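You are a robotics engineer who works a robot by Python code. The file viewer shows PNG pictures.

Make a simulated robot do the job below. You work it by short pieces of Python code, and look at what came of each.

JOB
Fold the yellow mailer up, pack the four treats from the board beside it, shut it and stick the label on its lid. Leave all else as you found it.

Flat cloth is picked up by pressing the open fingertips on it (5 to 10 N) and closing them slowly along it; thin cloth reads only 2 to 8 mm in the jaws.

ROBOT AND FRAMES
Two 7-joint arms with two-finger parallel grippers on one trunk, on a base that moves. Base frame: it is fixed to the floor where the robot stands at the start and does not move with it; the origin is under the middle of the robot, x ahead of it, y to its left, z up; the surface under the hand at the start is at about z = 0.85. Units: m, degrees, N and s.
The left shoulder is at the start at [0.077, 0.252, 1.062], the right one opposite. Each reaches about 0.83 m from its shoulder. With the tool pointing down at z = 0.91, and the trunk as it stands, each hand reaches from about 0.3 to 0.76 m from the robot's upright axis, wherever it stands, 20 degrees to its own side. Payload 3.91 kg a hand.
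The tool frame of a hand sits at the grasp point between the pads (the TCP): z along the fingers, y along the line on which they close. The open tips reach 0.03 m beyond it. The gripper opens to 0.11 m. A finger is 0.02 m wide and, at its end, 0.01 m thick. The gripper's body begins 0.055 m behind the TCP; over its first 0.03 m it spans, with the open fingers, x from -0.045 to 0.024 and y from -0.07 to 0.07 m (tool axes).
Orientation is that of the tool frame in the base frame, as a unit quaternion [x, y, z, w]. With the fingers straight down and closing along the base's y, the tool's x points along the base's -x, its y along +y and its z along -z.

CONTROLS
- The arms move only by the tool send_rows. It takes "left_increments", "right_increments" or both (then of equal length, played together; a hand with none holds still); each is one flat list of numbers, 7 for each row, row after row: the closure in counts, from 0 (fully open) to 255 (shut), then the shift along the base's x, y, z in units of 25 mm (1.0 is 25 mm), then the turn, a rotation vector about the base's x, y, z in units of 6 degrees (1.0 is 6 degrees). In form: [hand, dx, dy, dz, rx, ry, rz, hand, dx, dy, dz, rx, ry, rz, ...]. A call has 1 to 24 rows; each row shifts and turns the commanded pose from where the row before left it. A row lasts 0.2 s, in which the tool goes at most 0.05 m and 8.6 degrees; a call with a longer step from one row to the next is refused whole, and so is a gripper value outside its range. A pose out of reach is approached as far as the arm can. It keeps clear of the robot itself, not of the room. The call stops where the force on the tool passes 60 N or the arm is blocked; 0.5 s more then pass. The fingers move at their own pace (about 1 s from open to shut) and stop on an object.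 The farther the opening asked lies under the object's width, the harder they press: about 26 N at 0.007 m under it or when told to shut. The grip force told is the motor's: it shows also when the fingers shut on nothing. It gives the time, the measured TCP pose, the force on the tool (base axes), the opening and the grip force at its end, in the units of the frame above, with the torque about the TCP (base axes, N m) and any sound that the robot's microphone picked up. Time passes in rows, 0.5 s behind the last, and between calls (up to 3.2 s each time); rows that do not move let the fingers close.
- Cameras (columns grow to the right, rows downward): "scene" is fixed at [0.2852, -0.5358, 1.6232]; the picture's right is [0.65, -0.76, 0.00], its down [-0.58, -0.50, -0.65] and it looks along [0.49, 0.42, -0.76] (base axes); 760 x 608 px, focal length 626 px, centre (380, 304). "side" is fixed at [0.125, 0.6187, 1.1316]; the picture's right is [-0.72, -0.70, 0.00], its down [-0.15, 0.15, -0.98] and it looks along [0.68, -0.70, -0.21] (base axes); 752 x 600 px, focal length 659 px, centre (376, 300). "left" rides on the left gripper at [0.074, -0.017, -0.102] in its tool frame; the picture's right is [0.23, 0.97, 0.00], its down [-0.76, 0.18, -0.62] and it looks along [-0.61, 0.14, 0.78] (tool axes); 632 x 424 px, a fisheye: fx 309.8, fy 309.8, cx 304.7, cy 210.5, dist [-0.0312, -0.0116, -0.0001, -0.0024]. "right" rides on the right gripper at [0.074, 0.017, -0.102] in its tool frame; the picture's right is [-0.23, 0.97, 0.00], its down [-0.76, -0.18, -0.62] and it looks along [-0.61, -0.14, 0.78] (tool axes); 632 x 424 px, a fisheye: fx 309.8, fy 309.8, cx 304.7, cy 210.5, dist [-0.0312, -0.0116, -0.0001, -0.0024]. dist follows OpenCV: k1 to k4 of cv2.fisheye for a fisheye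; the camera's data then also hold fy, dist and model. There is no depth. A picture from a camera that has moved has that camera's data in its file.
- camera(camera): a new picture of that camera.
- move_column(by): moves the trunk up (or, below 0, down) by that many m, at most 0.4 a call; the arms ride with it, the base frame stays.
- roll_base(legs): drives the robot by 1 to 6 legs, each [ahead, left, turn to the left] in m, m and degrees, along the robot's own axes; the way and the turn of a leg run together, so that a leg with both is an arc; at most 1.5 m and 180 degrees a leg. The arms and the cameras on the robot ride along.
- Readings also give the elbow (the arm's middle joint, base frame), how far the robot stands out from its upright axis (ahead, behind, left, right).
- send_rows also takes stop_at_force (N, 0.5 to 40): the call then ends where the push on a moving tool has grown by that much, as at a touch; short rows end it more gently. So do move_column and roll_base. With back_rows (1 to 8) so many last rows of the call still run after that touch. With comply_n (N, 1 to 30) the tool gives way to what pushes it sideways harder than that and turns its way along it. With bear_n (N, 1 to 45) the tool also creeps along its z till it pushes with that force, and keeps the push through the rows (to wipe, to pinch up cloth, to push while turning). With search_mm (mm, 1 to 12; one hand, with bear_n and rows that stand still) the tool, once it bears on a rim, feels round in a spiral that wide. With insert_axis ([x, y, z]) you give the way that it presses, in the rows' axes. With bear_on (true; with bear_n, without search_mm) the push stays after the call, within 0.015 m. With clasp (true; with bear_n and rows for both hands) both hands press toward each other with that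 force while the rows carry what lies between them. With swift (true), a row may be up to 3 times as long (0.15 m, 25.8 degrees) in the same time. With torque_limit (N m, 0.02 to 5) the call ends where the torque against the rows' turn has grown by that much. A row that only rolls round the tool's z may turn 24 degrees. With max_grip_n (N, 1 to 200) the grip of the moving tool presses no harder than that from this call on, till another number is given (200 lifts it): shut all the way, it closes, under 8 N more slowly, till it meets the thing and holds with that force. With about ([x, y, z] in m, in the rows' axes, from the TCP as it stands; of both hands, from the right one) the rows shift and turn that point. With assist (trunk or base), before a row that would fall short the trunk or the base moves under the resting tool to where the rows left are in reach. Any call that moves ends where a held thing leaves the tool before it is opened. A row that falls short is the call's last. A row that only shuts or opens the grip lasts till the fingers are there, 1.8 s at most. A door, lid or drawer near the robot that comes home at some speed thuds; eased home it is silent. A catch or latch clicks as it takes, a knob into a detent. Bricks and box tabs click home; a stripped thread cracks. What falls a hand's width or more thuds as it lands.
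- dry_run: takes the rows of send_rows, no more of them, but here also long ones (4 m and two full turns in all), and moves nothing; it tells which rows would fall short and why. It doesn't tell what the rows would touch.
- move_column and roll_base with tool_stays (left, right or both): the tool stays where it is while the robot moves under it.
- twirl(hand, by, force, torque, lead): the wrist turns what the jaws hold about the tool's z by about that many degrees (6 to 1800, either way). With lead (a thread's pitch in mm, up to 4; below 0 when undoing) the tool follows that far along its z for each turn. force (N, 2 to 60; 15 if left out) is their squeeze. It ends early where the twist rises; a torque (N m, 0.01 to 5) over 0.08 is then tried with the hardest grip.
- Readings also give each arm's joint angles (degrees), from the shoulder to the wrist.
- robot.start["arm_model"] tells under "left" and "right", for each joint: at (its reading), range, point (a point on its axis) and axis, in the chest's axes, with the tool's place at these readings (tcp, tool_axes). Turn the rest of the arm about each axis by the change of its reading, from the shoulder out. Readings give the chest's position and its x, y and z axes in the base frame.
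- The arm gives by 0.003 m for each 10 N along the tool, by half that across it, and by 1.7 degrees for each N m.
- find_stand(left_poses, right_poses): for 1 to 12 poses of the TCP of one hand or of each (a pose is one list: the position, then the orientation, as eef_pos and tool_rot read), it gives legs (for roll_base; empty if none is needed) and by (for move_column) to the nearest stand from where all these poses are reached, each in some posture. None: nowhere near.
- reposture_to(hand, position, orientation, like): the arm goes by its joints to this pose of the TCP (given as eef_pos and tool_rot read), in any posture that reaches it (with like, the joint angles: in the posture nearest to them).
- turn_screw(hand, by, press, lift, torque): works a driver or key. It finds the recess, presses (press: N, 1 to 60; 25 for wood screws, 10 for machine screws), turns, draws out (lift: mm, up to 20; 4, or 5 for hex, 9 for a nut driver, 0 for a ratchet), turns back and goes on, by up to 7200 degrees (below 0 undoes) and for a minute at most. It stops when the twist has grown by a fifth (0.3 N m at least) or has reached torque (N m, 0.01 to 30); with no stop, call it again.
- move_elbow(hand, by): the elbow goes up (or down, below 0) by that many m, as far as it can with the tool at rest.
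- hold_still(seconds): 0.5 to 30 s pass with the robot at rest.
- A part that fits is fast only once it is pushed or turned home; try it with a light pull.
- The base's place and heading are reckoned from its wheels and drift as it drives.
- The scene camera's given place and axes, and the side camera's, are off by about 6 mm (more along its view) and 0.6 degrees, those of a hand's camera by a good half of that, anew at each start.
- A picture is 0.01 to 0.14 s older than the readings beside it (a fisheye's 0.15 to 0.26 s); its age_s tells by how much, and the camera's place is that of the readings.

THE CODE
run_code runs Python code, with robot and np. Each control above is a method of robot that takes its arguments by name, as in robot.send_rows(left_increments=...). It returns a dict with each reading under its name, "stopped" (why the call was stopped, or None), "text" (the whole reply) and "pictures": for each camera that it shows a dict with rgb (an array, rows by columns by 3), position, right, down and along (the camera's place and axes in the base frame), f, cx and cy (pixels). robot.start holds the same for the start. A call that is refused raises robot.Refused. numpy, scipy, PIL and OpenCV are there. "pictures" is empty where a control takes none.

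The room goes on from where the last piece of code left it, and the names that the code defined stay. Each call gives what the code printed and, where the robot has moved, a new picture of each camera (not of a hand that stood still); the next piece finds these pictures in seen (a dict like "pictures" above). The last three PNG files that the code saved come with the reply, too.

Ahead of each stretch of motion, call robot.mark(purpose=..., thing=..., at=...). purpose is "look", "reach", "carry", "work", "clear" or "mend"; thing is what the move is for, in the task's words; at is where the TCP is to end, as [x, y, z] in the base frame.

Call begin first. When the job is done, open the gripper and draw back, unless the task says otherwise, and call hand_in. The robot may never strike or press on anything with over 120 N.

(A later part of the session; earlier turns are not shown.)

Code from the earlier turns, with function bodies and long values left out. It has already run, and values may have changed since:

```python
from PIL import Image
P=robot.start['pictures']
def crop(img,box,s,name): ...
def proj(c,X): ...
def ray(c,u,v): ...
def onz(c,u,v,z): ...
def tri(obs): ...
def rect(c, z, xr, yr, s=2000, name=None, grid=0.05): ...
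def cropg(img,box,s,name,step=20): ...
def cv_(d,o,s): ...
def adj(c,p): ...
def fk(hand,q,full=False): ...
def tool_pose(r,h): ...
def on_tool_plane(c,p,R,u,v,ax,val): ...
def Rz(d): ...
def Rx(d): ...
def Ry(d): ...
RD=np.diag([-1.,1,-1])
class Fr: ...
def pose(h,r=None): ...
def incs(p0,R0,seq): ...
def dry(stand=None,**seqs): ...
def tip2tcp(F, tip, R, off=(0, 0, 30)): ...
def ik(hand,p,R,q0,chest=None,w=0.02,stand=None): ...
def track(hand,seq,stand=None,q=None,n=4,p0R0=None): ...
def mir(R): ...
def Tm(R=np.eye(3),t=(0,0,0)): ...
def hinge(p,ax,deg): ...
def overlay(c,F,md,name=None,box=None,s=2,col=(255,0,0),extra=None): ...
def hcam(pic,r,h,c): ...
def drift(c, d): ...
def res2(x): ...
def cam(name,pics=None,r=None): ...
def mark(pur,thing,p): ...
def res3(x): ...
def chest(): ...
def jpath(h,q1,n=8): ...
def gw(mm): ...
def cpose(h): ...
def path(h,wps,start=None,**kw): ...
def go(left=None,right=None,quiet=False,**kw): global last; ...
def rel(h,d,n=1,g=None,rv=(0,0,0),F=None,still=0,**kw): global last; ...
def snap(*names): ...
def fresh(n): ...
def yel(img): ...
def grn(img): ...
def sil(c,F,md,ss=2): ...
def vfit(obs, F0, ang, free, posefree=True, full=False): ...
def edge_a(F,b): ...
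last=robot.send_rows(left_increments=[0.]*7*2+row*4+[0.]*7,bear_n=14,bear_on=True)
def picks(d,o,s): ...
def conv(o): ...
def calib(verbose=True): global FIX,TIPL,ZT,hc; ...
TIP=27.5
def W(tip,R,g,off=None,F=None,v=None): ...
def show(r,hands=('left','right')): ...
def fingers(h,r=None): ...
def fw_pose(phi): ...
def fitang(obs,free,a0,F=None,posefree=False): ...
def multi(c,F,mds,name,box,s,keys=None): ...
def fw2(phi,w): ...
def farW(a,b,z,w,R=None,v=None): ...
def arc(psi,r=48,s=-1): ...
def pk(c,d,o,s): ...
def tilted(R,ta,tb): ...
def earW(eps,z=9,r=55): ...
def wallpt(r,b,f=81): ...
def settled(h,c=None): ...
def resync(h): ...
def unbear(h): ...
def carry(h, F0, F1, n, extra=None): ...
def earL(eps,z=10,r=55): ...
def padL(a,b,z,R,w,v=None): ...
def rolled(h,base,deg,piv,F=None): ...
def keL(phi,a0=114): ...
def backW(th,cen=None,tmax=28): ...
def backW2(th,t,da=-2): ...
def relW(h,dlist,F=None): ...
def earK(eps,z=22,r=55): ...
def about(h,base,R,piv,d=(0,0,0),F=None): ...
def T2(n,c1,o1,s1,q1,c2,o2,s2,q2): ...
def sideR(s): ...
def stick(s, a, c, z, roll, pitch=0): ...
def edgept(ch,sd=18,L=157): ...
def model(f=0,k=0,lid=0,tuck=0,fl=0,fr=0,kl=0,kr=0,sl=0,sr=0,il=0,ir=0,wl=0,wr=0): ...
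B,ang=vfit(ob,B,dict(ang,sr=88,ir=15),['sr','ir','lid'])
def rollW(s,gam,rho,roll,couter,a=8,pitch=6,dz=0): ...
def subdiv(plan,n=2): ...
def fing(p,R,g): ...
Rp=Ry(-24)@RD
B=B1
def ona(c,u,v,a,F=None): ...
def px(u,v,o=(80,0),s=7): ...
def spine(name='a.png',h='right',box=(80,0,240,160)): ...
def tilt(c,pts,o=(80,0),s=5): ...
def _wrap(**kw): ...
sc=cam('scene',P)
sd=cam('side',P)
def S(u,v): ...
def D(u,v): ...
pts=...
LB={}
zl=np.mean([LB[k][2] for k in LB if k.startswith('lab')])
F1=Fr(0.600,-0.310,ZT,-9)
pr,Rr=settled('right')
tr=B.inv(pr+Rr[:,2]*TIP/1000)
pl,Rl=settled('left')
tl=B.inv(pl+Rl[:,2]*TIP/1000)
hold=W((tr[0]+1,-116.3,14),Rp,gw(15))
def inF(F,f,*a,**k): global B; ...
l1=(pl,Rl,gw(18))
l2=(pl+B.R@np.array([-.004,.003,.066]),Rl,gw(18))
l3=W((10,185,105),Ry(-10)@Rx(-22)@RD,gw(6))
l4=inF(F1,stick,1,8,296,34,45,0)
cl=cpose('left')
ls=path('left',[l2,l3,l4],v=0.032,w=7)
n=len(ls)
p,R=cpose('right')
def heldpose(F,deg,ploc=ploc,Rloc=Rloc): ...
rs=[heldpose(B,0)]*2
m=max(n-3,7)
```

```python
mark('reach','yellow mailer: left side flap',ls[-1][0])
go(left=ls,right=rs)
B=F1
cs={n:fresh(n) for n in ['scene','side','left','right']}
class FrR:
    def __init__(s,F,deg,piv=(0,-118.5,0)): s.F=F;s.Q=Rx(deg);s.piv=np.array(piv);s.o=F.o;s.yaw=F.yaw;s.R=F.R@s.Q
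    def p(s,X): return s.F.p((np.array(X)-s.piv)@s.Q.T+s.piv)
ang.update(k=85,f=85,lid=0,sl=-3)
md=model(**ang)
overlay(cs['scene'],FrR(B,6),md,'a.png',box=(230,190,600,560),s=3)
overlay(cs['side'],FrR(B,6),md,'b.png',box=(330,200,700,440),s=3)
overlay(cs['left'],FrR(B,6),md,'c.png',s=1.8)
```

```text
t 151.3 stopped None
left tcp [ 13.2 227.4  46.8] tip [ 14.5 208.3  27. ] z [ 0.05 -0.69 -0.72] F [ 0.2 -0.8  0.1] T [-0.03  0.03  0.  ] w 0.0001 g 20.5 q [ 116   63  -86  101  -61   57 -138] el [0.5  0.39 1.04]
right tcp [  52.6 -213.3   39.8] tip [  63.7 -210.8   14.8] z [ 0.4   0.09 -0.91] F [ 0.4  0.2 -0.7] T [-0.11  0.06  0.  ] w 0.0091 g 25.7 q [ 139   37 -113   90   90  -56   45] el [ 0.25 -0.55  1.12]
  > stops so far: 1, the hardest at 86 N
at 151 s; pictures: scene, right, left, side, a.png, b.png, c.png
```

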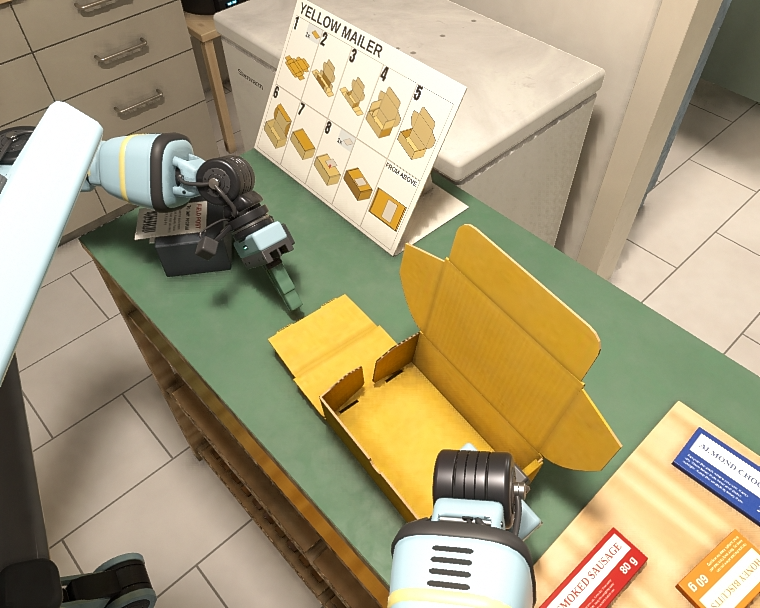

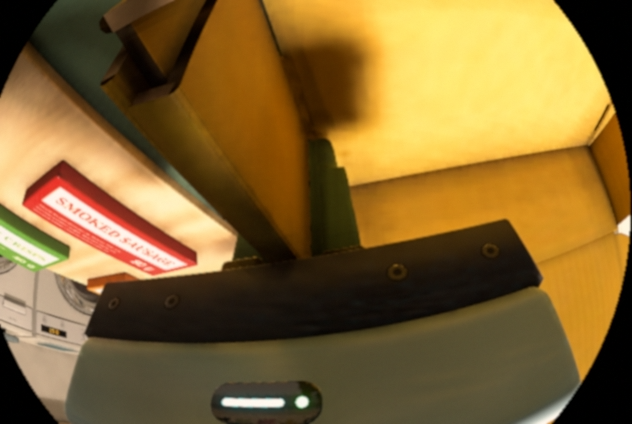

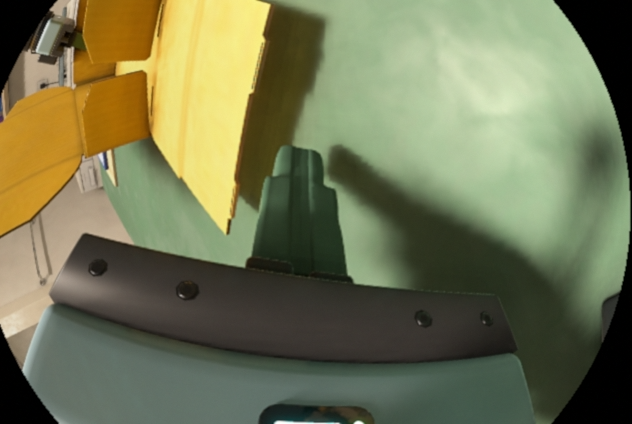

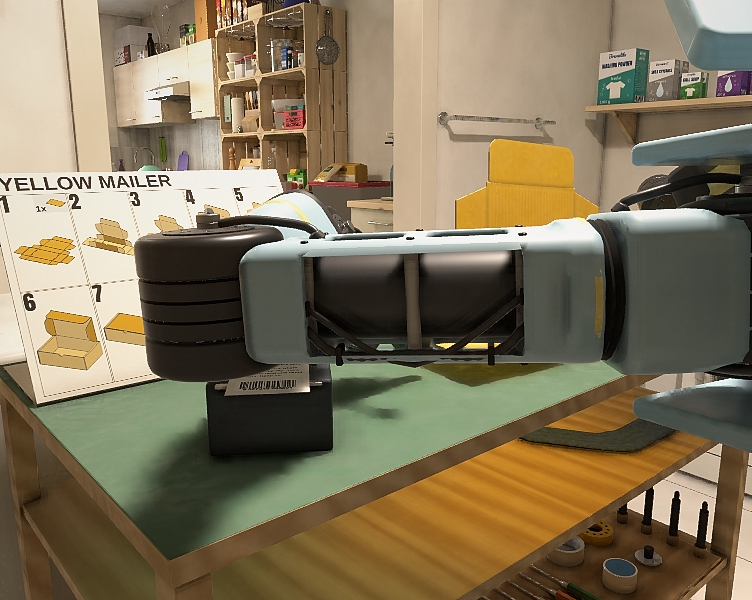

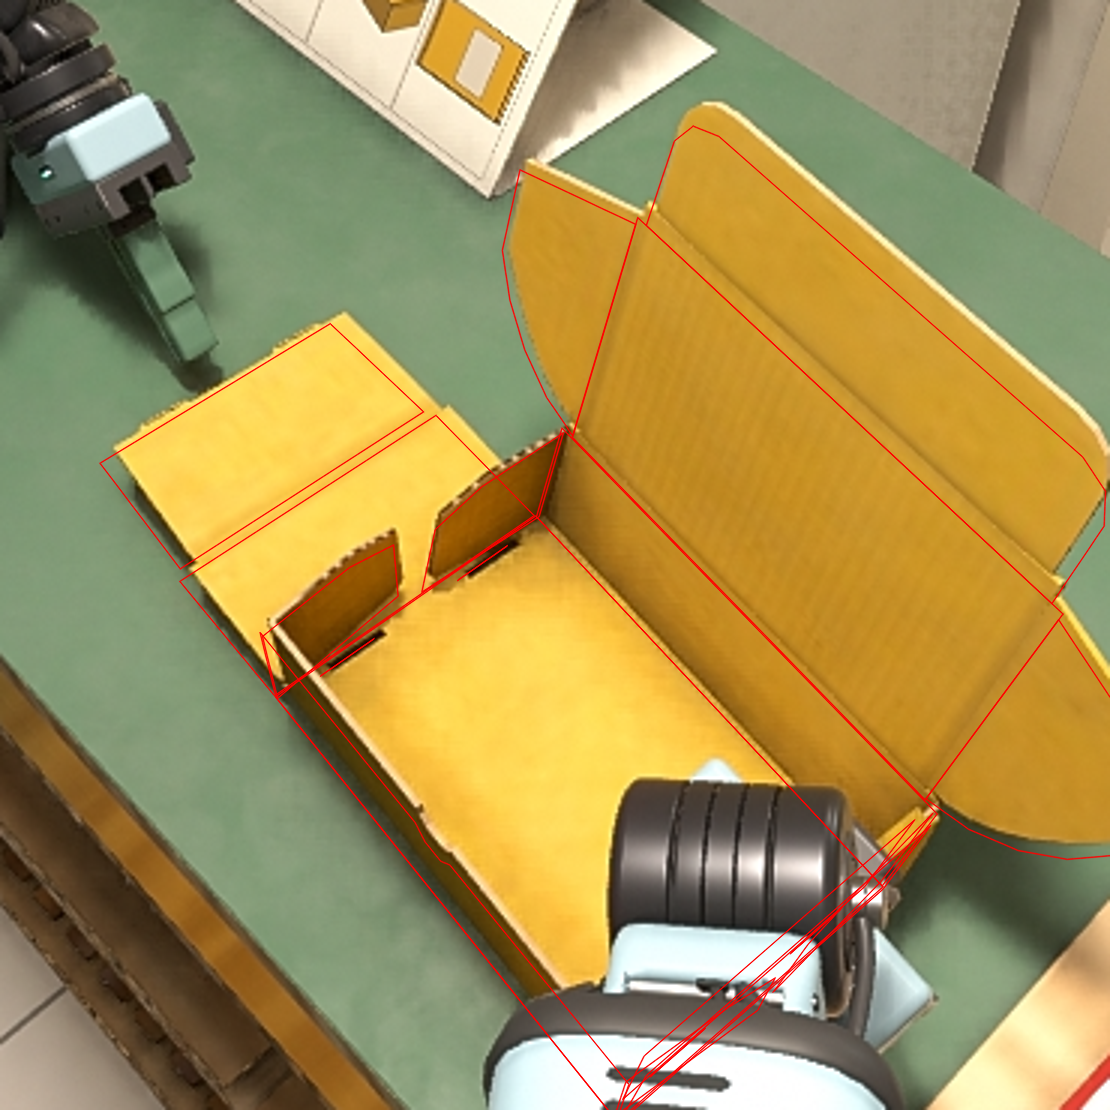

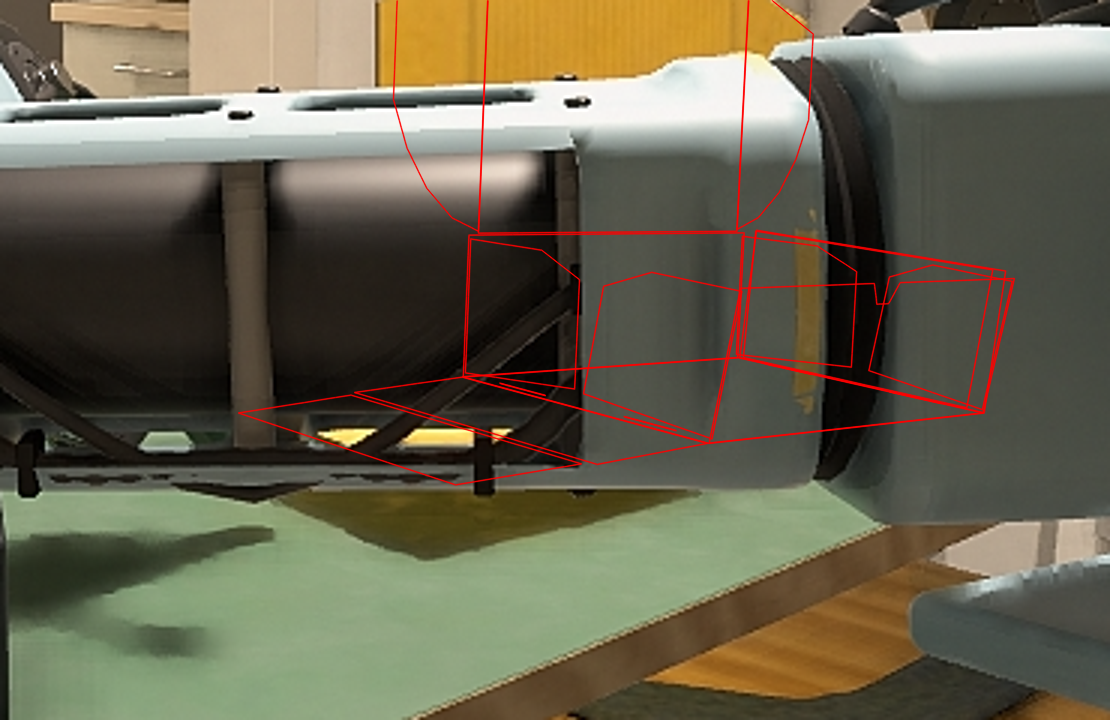

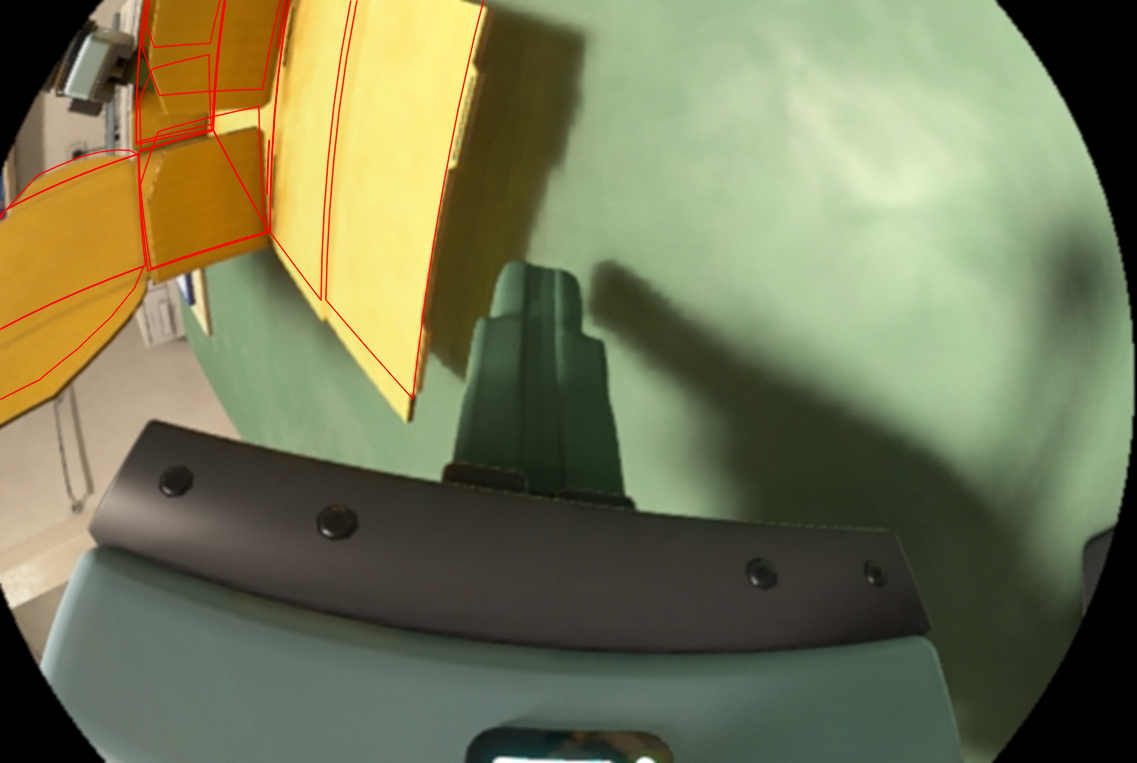

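```python
def S(u,v,o=(230,190),s=3): return (cs['scene'],o[0]+u/s-.5,o[1]+v/s-.5)
def Lc(u,v,s=1.8,o=(0,0)): return (cs['left'],o[0]+u/s-.5,o[1]+v/s-.5)
for n,ob in dict(far=(S(346,312),Lc(409,422)),near=(S(113,448),Lc(488,8)),sfar=(S(449,406),Lc(323,320)),ktop=(S(567,428),Lc(150,283)),ear_tip=(S(436,589),Lc(262,127))).items():
    X,res=tri(list(ob));print(n,B.inv(X).round(1),res)
show(last)
```

```text
far [ 81.7 272.4  35.2] [array([-0.,  0.]), array([-0. ,  0.1])]
near [-60.1 275.4  34.7] [array([ 0.6, -0.4]), array([ 1.1, -2. ])]
sfar [ 87.3 193.1  29.3] [array([ 0.1, -0.3]), array([ 0.2, -0.6])]
ktop [ 89.4 107.8  97.8] [array([ 0.6, -1.6]), array([ 0.8, -2.2])]
ear_tip [ 14.7 111.8  30.6] [array([ 0.9, -1.1]), array([ 0.9, -2.1])]
t 151.3 stopped None
left tcp [ 10.4 324.8  46.8] tip [ 10.5 305.7  27. ] z [ 0.   -0.7  -0.72] F [ 0.1 -0.8  0.1] T [-0.03  0.04  0.  ] w 0.0001 g 20.5 q [ 116   63  -86  101  -61   57 -138] el [0.5  0.39 1.04]
right tcp [  21.9 -117.5   39.8] tip [  33.1 -115.7   14.8] z [ 0.41  0.07 -0.91] F [ 0.4  0.2 -0.7] T [-0.1   0.06  0.  ] w 0.0091 g 25.7 q [ 139   37 -113   90   90  -56   45] el [ 0.25 -0.55  1.12]
  > stops so far: 1, the hardest at 86 N
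at 151 s; pictures: none, as the robot has not moved
```

```python
Fh=F1   # frame in which the right hand's hold is defined
o=F1.p((8.5,0,0));B=Fr(o[0],o[1],ZT,-7.9)
ls=[stick(1,6,c,z,45) for c,z in((287,25),(274,23.5),(262,23.5),(258,24),(258,24),(258,24))]
rs=[heldpose(Fh,d) for d in(6,6,6,4.5,1.8,0)]
mark('reach','yellow mailer: left side flap',ls[-1][0])
go(left=ls,right=rs)
cs={n:fresh(n) for n in ['scene','side','left','right']}
ang.update(sl=13)
md=model(**ang)
overlay(cs['scene'],B,{},'a.png',box=(230,190,600,560),s=3)
overlay(cs['scene'],B,md,'b.png',box=(230,190,600,560),s=3)
overlay(cs['left'],B,md,'c.png',s=1.8)
```

```text
t 152.8 stopped None
left tcp [  8.2 285.5  38.4] tip [  8.3 266.4  18.5] z [ 0.   -0.69 -0.72] F [ 1.5  0.9 -0.6] T [-0.04 -0.02 -0.01] w 0.0001 g 20.4 q [ 117   58  -88  101  -64   53 -133] el [0.51 0.37 1.04]
right tcp [   9.9 -116.7   39.2] tip [  21.1 -117.5   14.1] z [ 0.4  -0.03 -0.91] F [-0.  -0.5 -0.2] T [0.2  0.01 0.1 ] w 0.0091 g 26.2 q [ 141   34 -116   91   87  -58   48] el [ 0.26 -0.54  1.14]
  > stops so far: 1, the hardest at 86 N
at 153 s; pictures: scene, right, left, side, a.png, b.png, c.png
```

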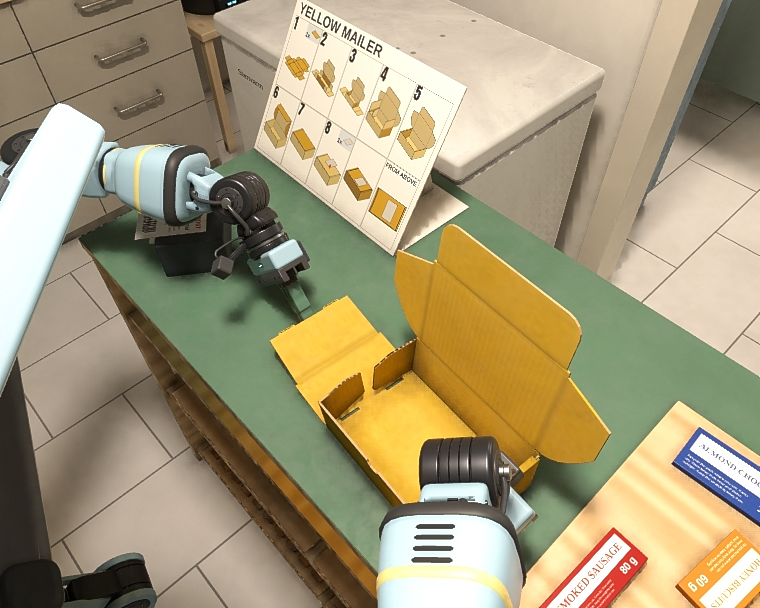

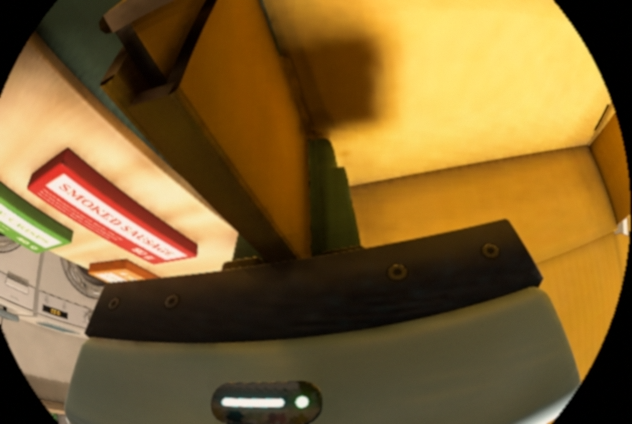

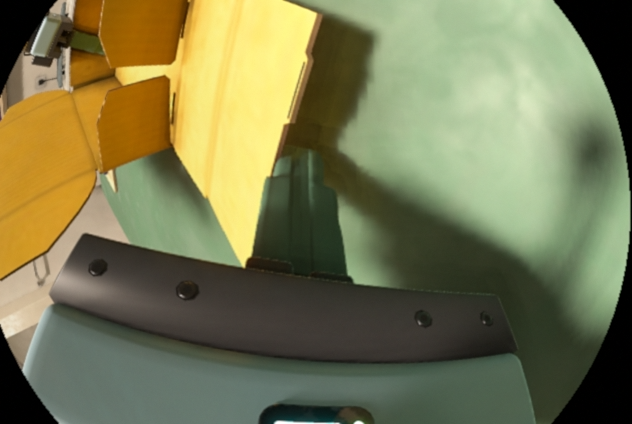

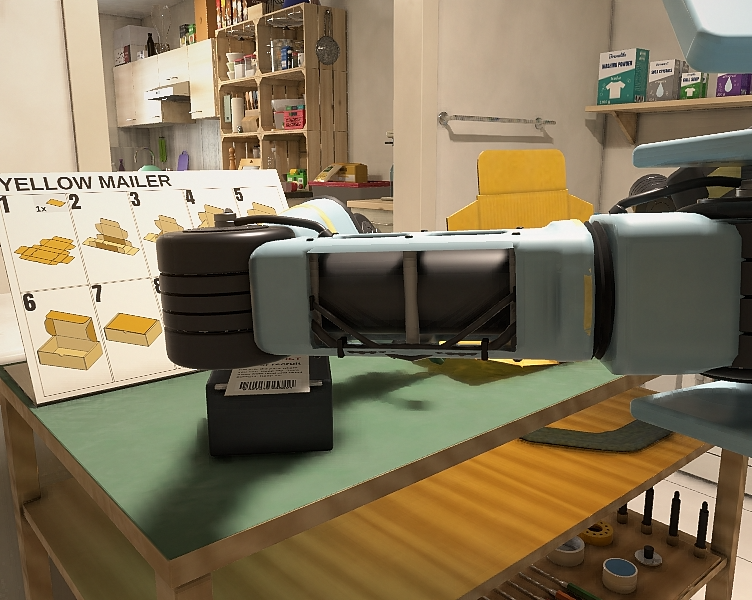

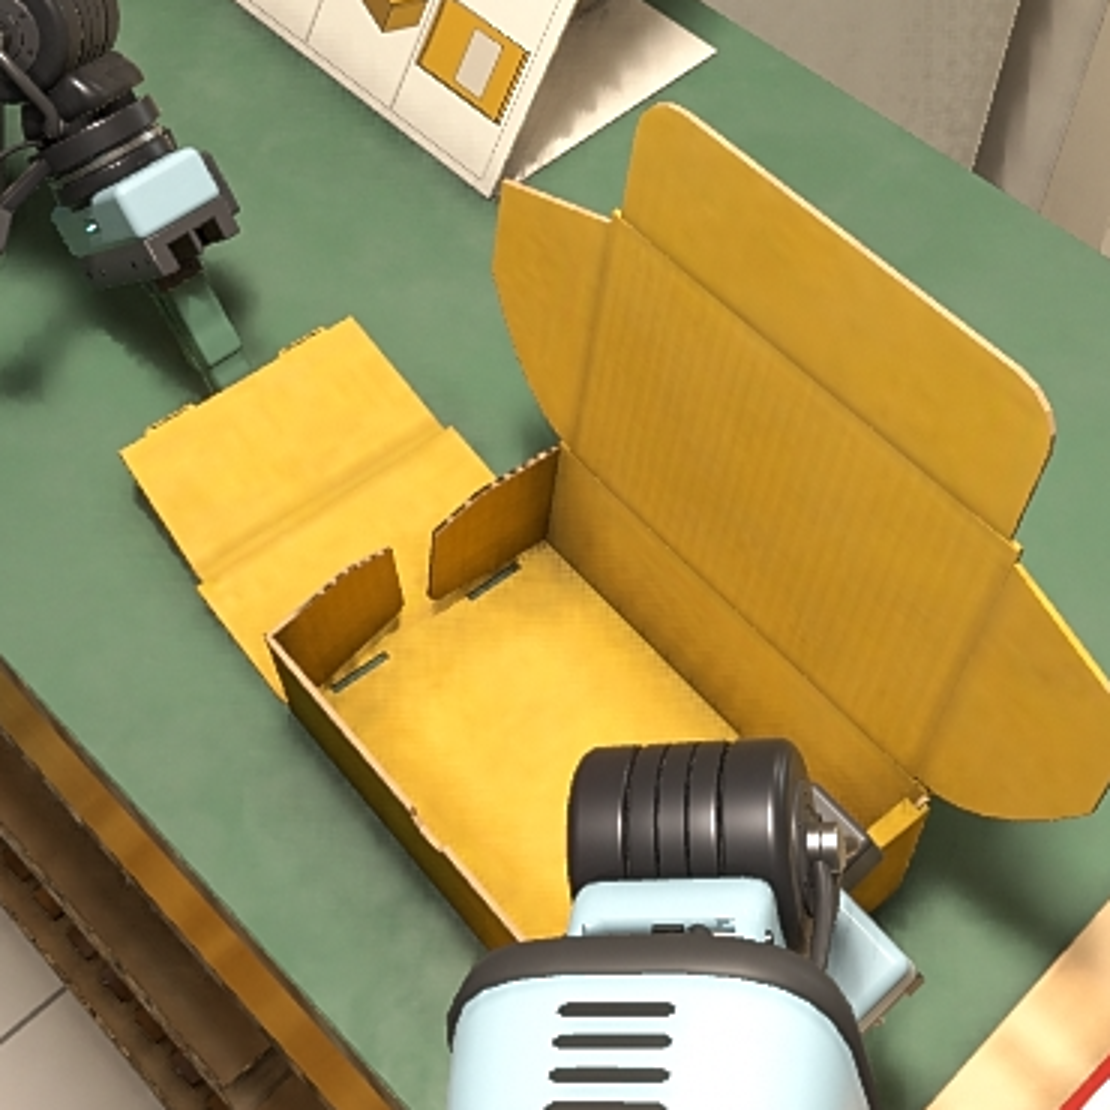

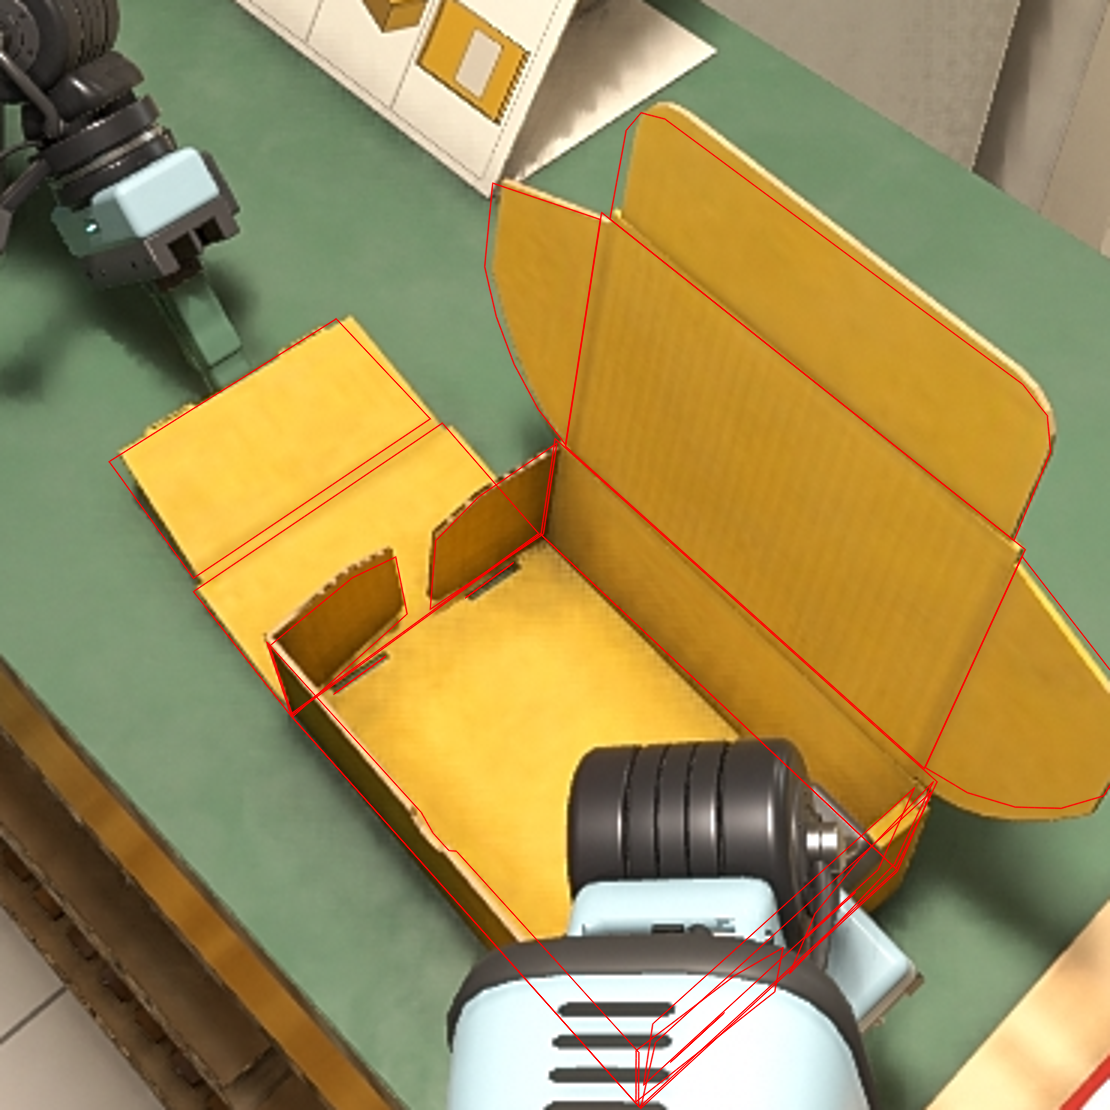

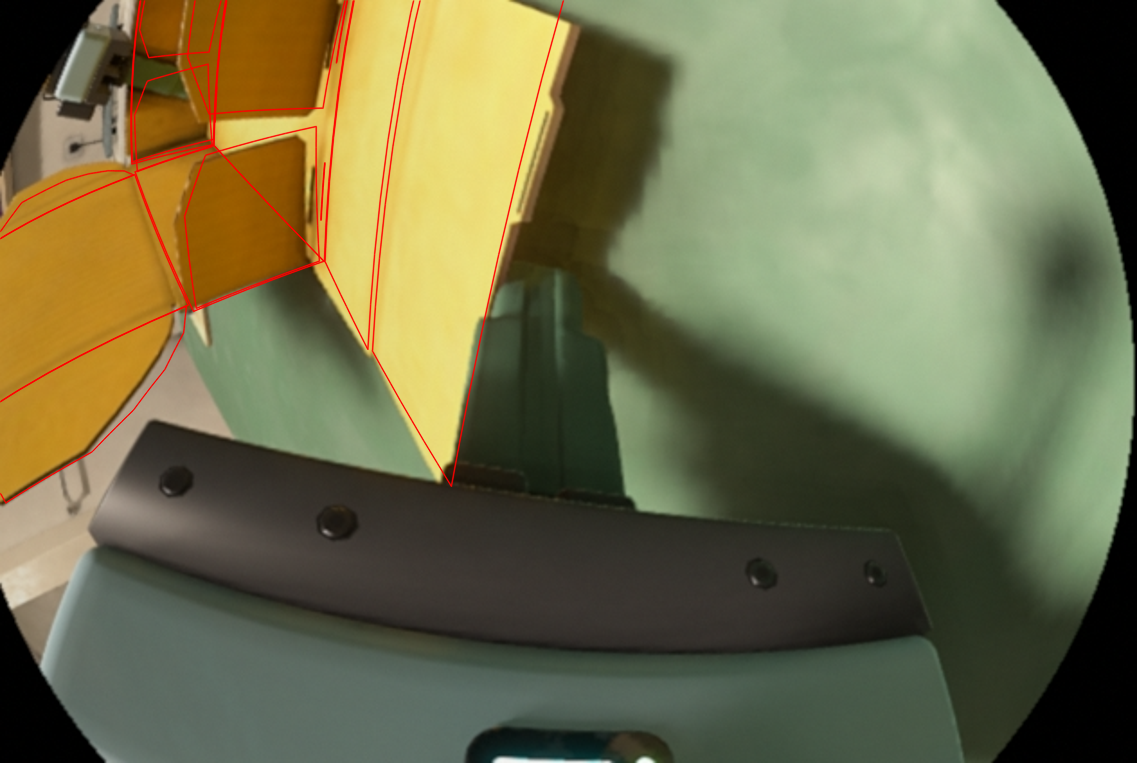

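```python
obs=pk(cs['scene'],[('innerL',2,351,317),('innerL',1,119,453),('sideL',1,198,587),('sideL',2,453,426),('base',2,545,540),('back',2,560,447),('wingL',5,505,180),('slotL0',0,332,690),('slotL0',1,387,656),('slotL1',0,469,598),('slotL1',1,518,565),('front',6,267,636),('sideR',2,928,800),('sideR',3,903,880),('lid',2,620,212),('lid',1,1020,549)],(230,190),3)
obs+=pk(cs['left'],[('innerL',1,578,28),('sideL',2,368,355),('slotL1',0,313,167),('back',2,183,308)],(0,0),1.8)
ang.update(il=0)
B1,a1=vfit(obs,B,ang,['f','k','lid','sl','il','sr'])
md=model(**a1)
overlay(cs['scene'],B1,md,'b.png',box=(230,190,600,560),s=3)
overlay(cs['left'],B1,md,'c.png',s=1.8)
print(B1.inv(fingers('right')).round(1)); print(B1.inv(fingers('left')).round(1))
```

```text
pose [ 0.6074 -0.3114  0.8529] -9.75 {'f': 84.3, 'fl': 86.0, 'fr': 85.0, 'k': 87.6, 'kl': 90.0, 'kr': 86.0, 'lid': -5.0, 'sr': 90.3, 'ir': 180.0, 'sl': 11.4, 'il': 0.8} res [-0.1  0.2  0.5  0.3  0.6 -0.9  0.1 -1.   1.1 -1.9 -0.5 -1.4  1.1  0.4
  1.5 -0.5  0.7 -1.2  0.7 -0.6  0.7 -0.8  0.   0.  -0.7  0.7 -2.8  0.8
 -1.1 -0.1  3.2  3.3  0.1 -1.6  0.3 -0.1  5.9  0.1  4.7 -0.2]
[[  35.  -111.    18.1]
 [  35.1 -103.    18. ]
 [  16.7 -110.9    9.9]
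 [  16.8 -102.9    9.8]
 [  34.9 -122.1   18.2]
 [  34.8 -130.1   18.3]
 [  16.6 -122.    10.1]
 [  16.5 -130.    10.1]]
[[ 10.5 268.   17.7]
 [ 10.2 273.8  12.2]
 [ -9.5 267.1  17.9]
 [ -9.8 272.9  12.4]
 [ 10.6 266.5  19.1]
 [ 10.9 260.7  24.7]
 [ -9.4 265.6  19.4]
 [ -9.  259.8  24.9]]
at 153 s; pictures: b.png, c.png
```

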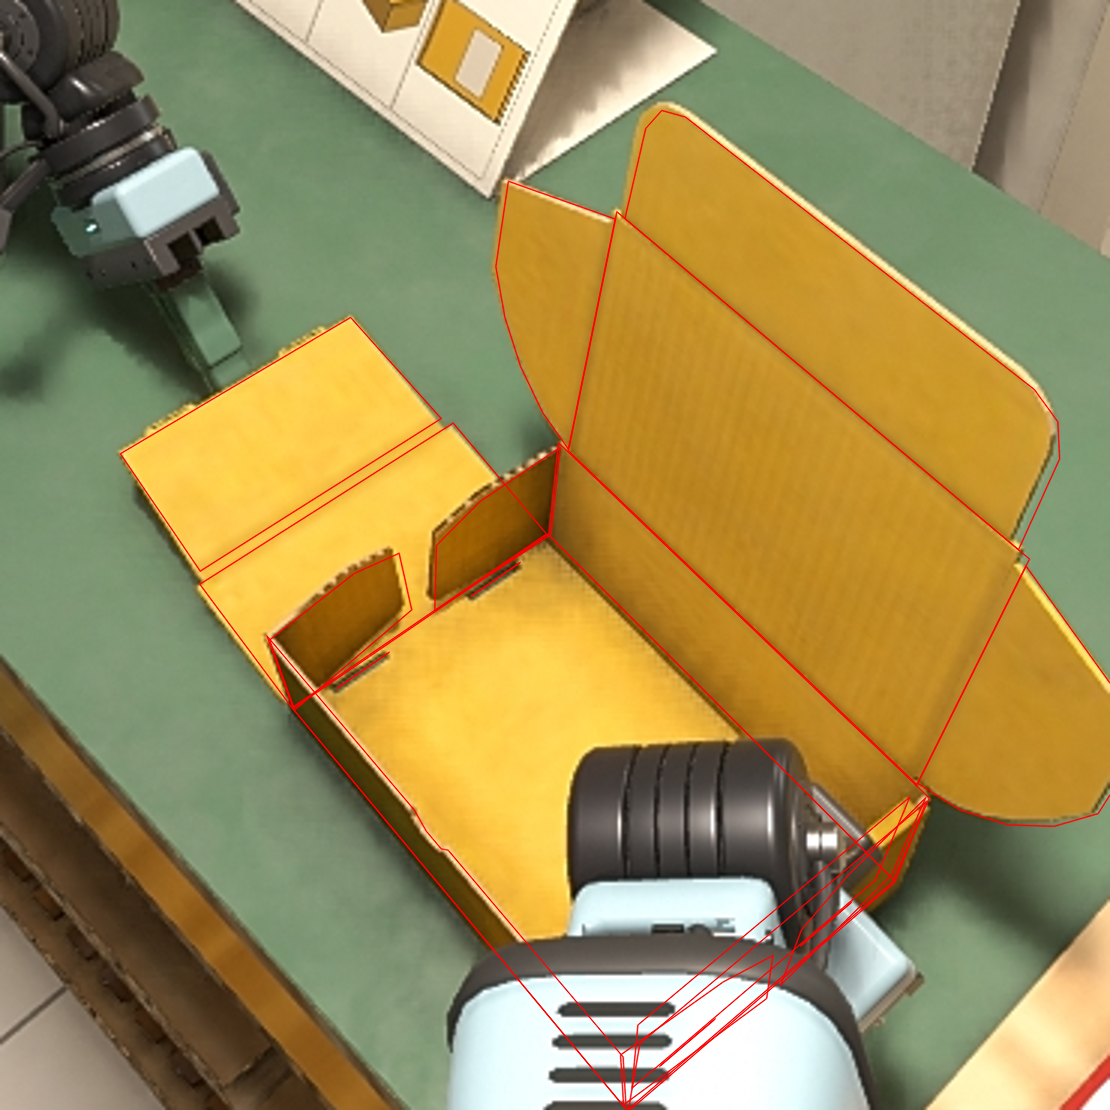

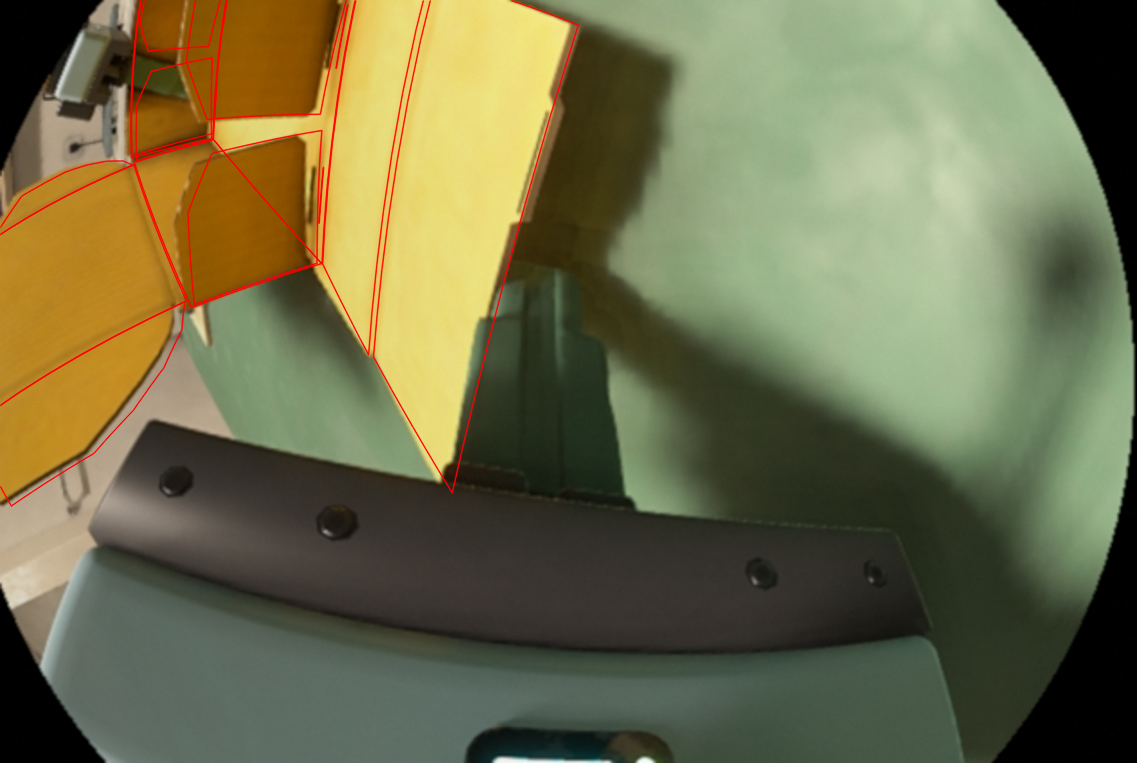

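```python
B=B1;ang.update(a1)
pts=[edgept(c) for c in(19,26,33,40)]+[(207,94),(190,97),(173,98),(156,98),(143,98)]
ls=[stick(1,1+5*(i+1)/len(pts),c,z,45,6*(i+1)/len(pts)) for i,(c,z) in enumerate(pts)]
print(dry(left=ls))
mark('work','yellow mailer: left side wall',ls[-1][0])
go(left=ls)
cs={n:fresh(n) for n in ['scene','side','left','right']}
ang.update(sl=72,il=8)
md=model(**ang)
overlay(cs['scene'],B,md,'b.png',box=(230,190,600,560),s=3)
im=np.concatenate([overlay(cs['left'],B,md,s=1.5),overlay(cs['right'],B,md,s=1.5)],0);Image.fromarray(im).save('c.png')
```

```text
every row is in reach
t 155.0 stopped None
left tcp [  5.2 168.3 112.1] tip [  7.3 149.3  92.4] z [ 0.07 -0.69 -0.72] F [-0.2  1.6  0.5] T [-0.02 -0.   -0.01] w 0.0001 g 20.2 q [ 125   42  -88   97  -72   52 -119] el [0.55 0.28 1.08]
right tcp [  14.8 -116.4   39.2] tip [  25.9 -116.9   14.1] z [ 0.41 -0.02 -0.91] F [-0.4 -2.1 -0.3] T [ 0.09 -0.01  0.03] w 0.0091 g 25.8 q [ 140   34 -116   90   87  -58   48] el [ 0.26 -0.54  1.14]
  > stops so far: 1, the hardest at 86 N
at 155 s; pictures: scene, left, side, b.png, c.png
```

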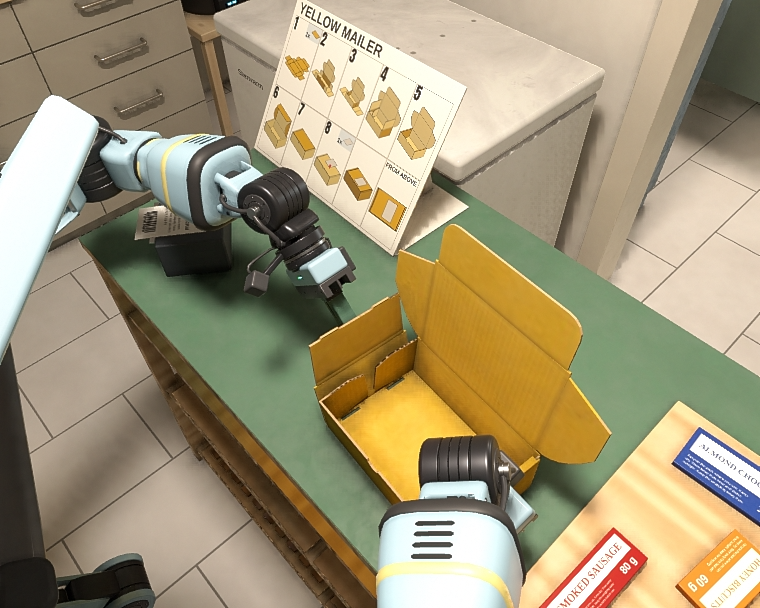

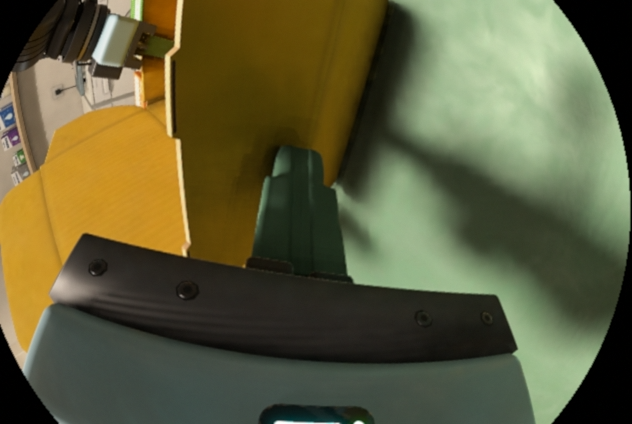

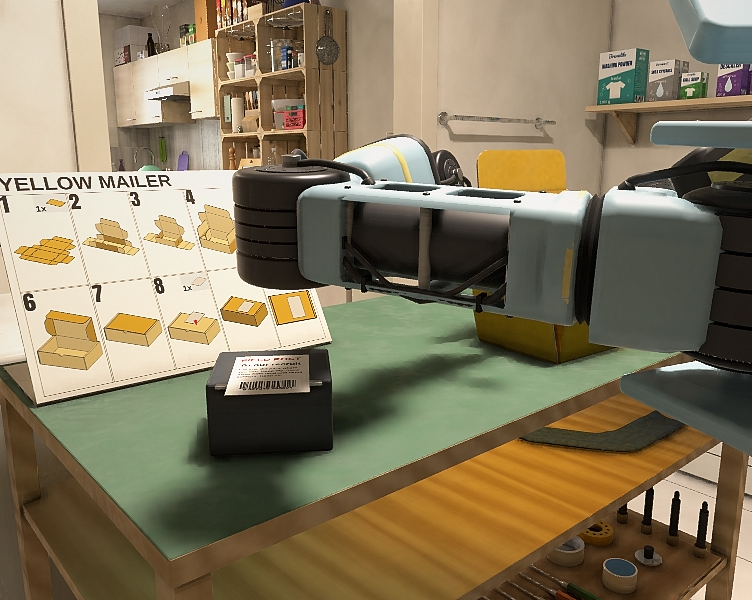

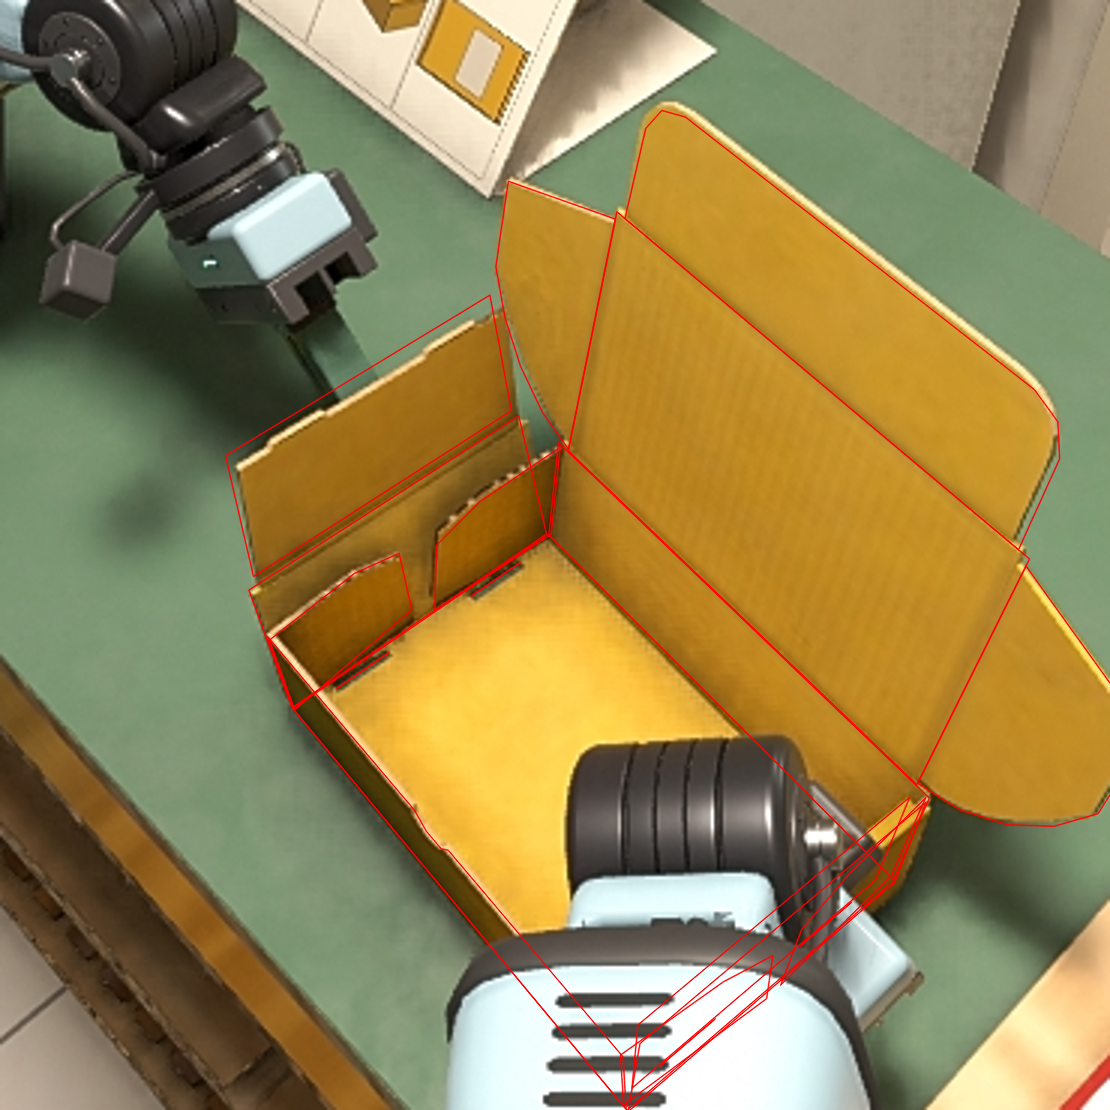

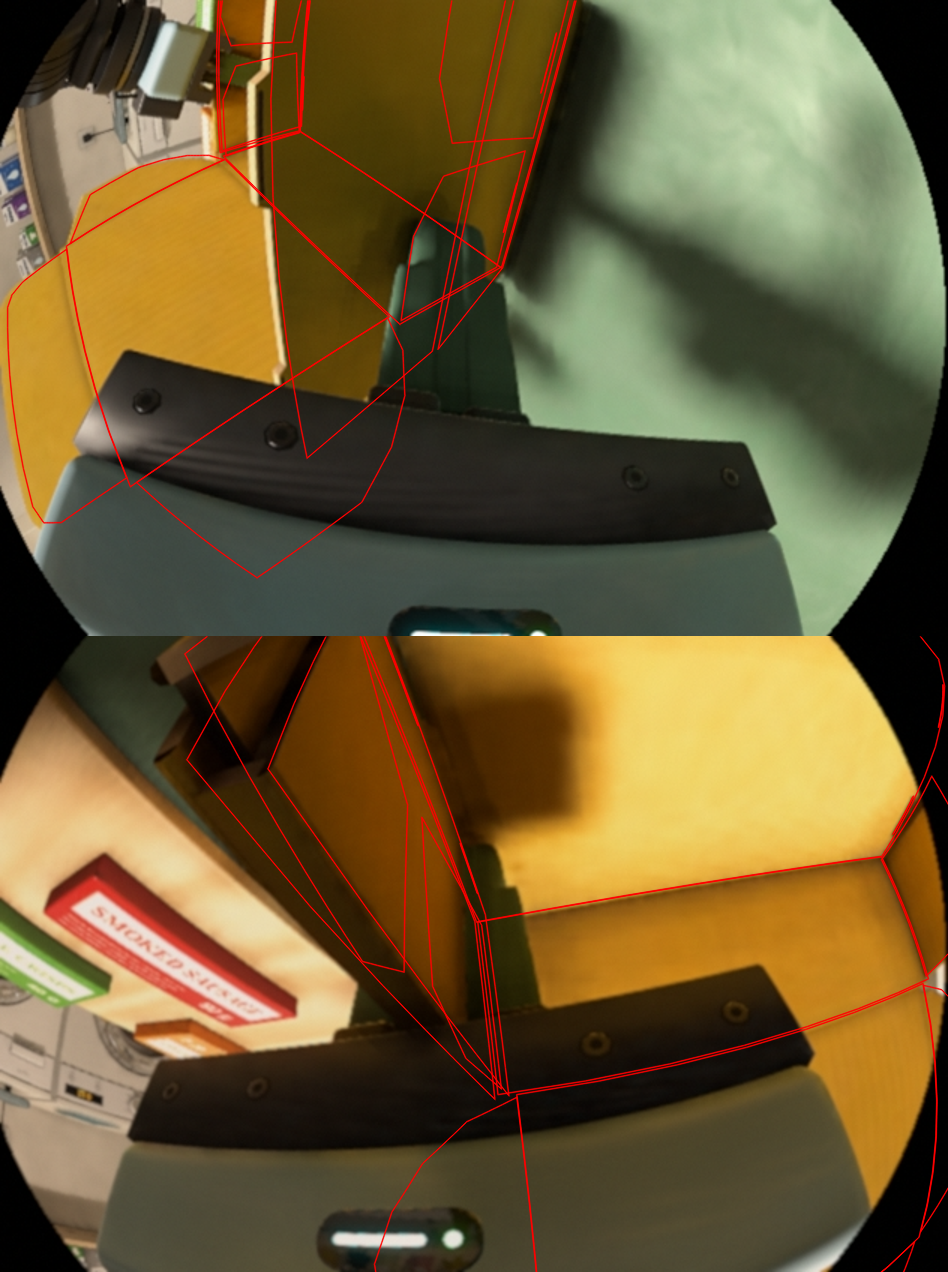

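```python
ls=[stick(1,6,c,z,45,6) for c,z in((134,98.5),(126,99),(118,100))]
plan=[(20,25,43,117),(32,30,41,132),(45,34,39,140),(58,37,37,140),(70,38,36,134),(82,39,35,126),(94,40,34,122.5)]
ls+=[rollW(1,*r_,a=7) for r_ in subdiv(plan,2)]
print(dry(left=ls))
mark('work','yellow mailer: left inner wall',ls[-1][0])
go(left=ls,stop_at_force=12)
cs={n:fresh(n) for n in ['scene','side','left','right']}
ang.update(sl=90,il=92)
md=model(**ang)
overlay(cs['scene'],B,md,'b.png',box=(230,190,600,560),s=3)
im=np.concatenate([overlay(cs['left'],B,md,s=1.5),overlay(cs['right'],B,md,s=1.5)],0);Image.fromarray(im).save('c.png')
```

```text
every row is in reach
t 159.3 stopped None
left tcp [  7.  116.8  86.1] tip [  9.4 101.7  63.2] z [ 0.09 -0.55 -0.83] F [0.9 1.  2.8] T [-0.13  0.01  0.02] w 0.0558 g 0.6 q [ 130   29  -94   91  -78   56 -110] el [0.56 0.21 1.1 ]
right tcp [  14.7 -115.6   39.1] tip [  25.9 -116.    14. ] z [ 0.41 -0.02 -0.91] F [ 0.5 -1.3 -1.6] T [ 0.05 -0.05  0.05] w 0.0091 g 25.9 q [ 141   34 -116   90   87  -58   48] el [ 0.25 -0.54  1.14]
  > stops so far: 1, the hardest at 86 N
at 159 s; pictures: scene, left, side, b.png, c.png
```

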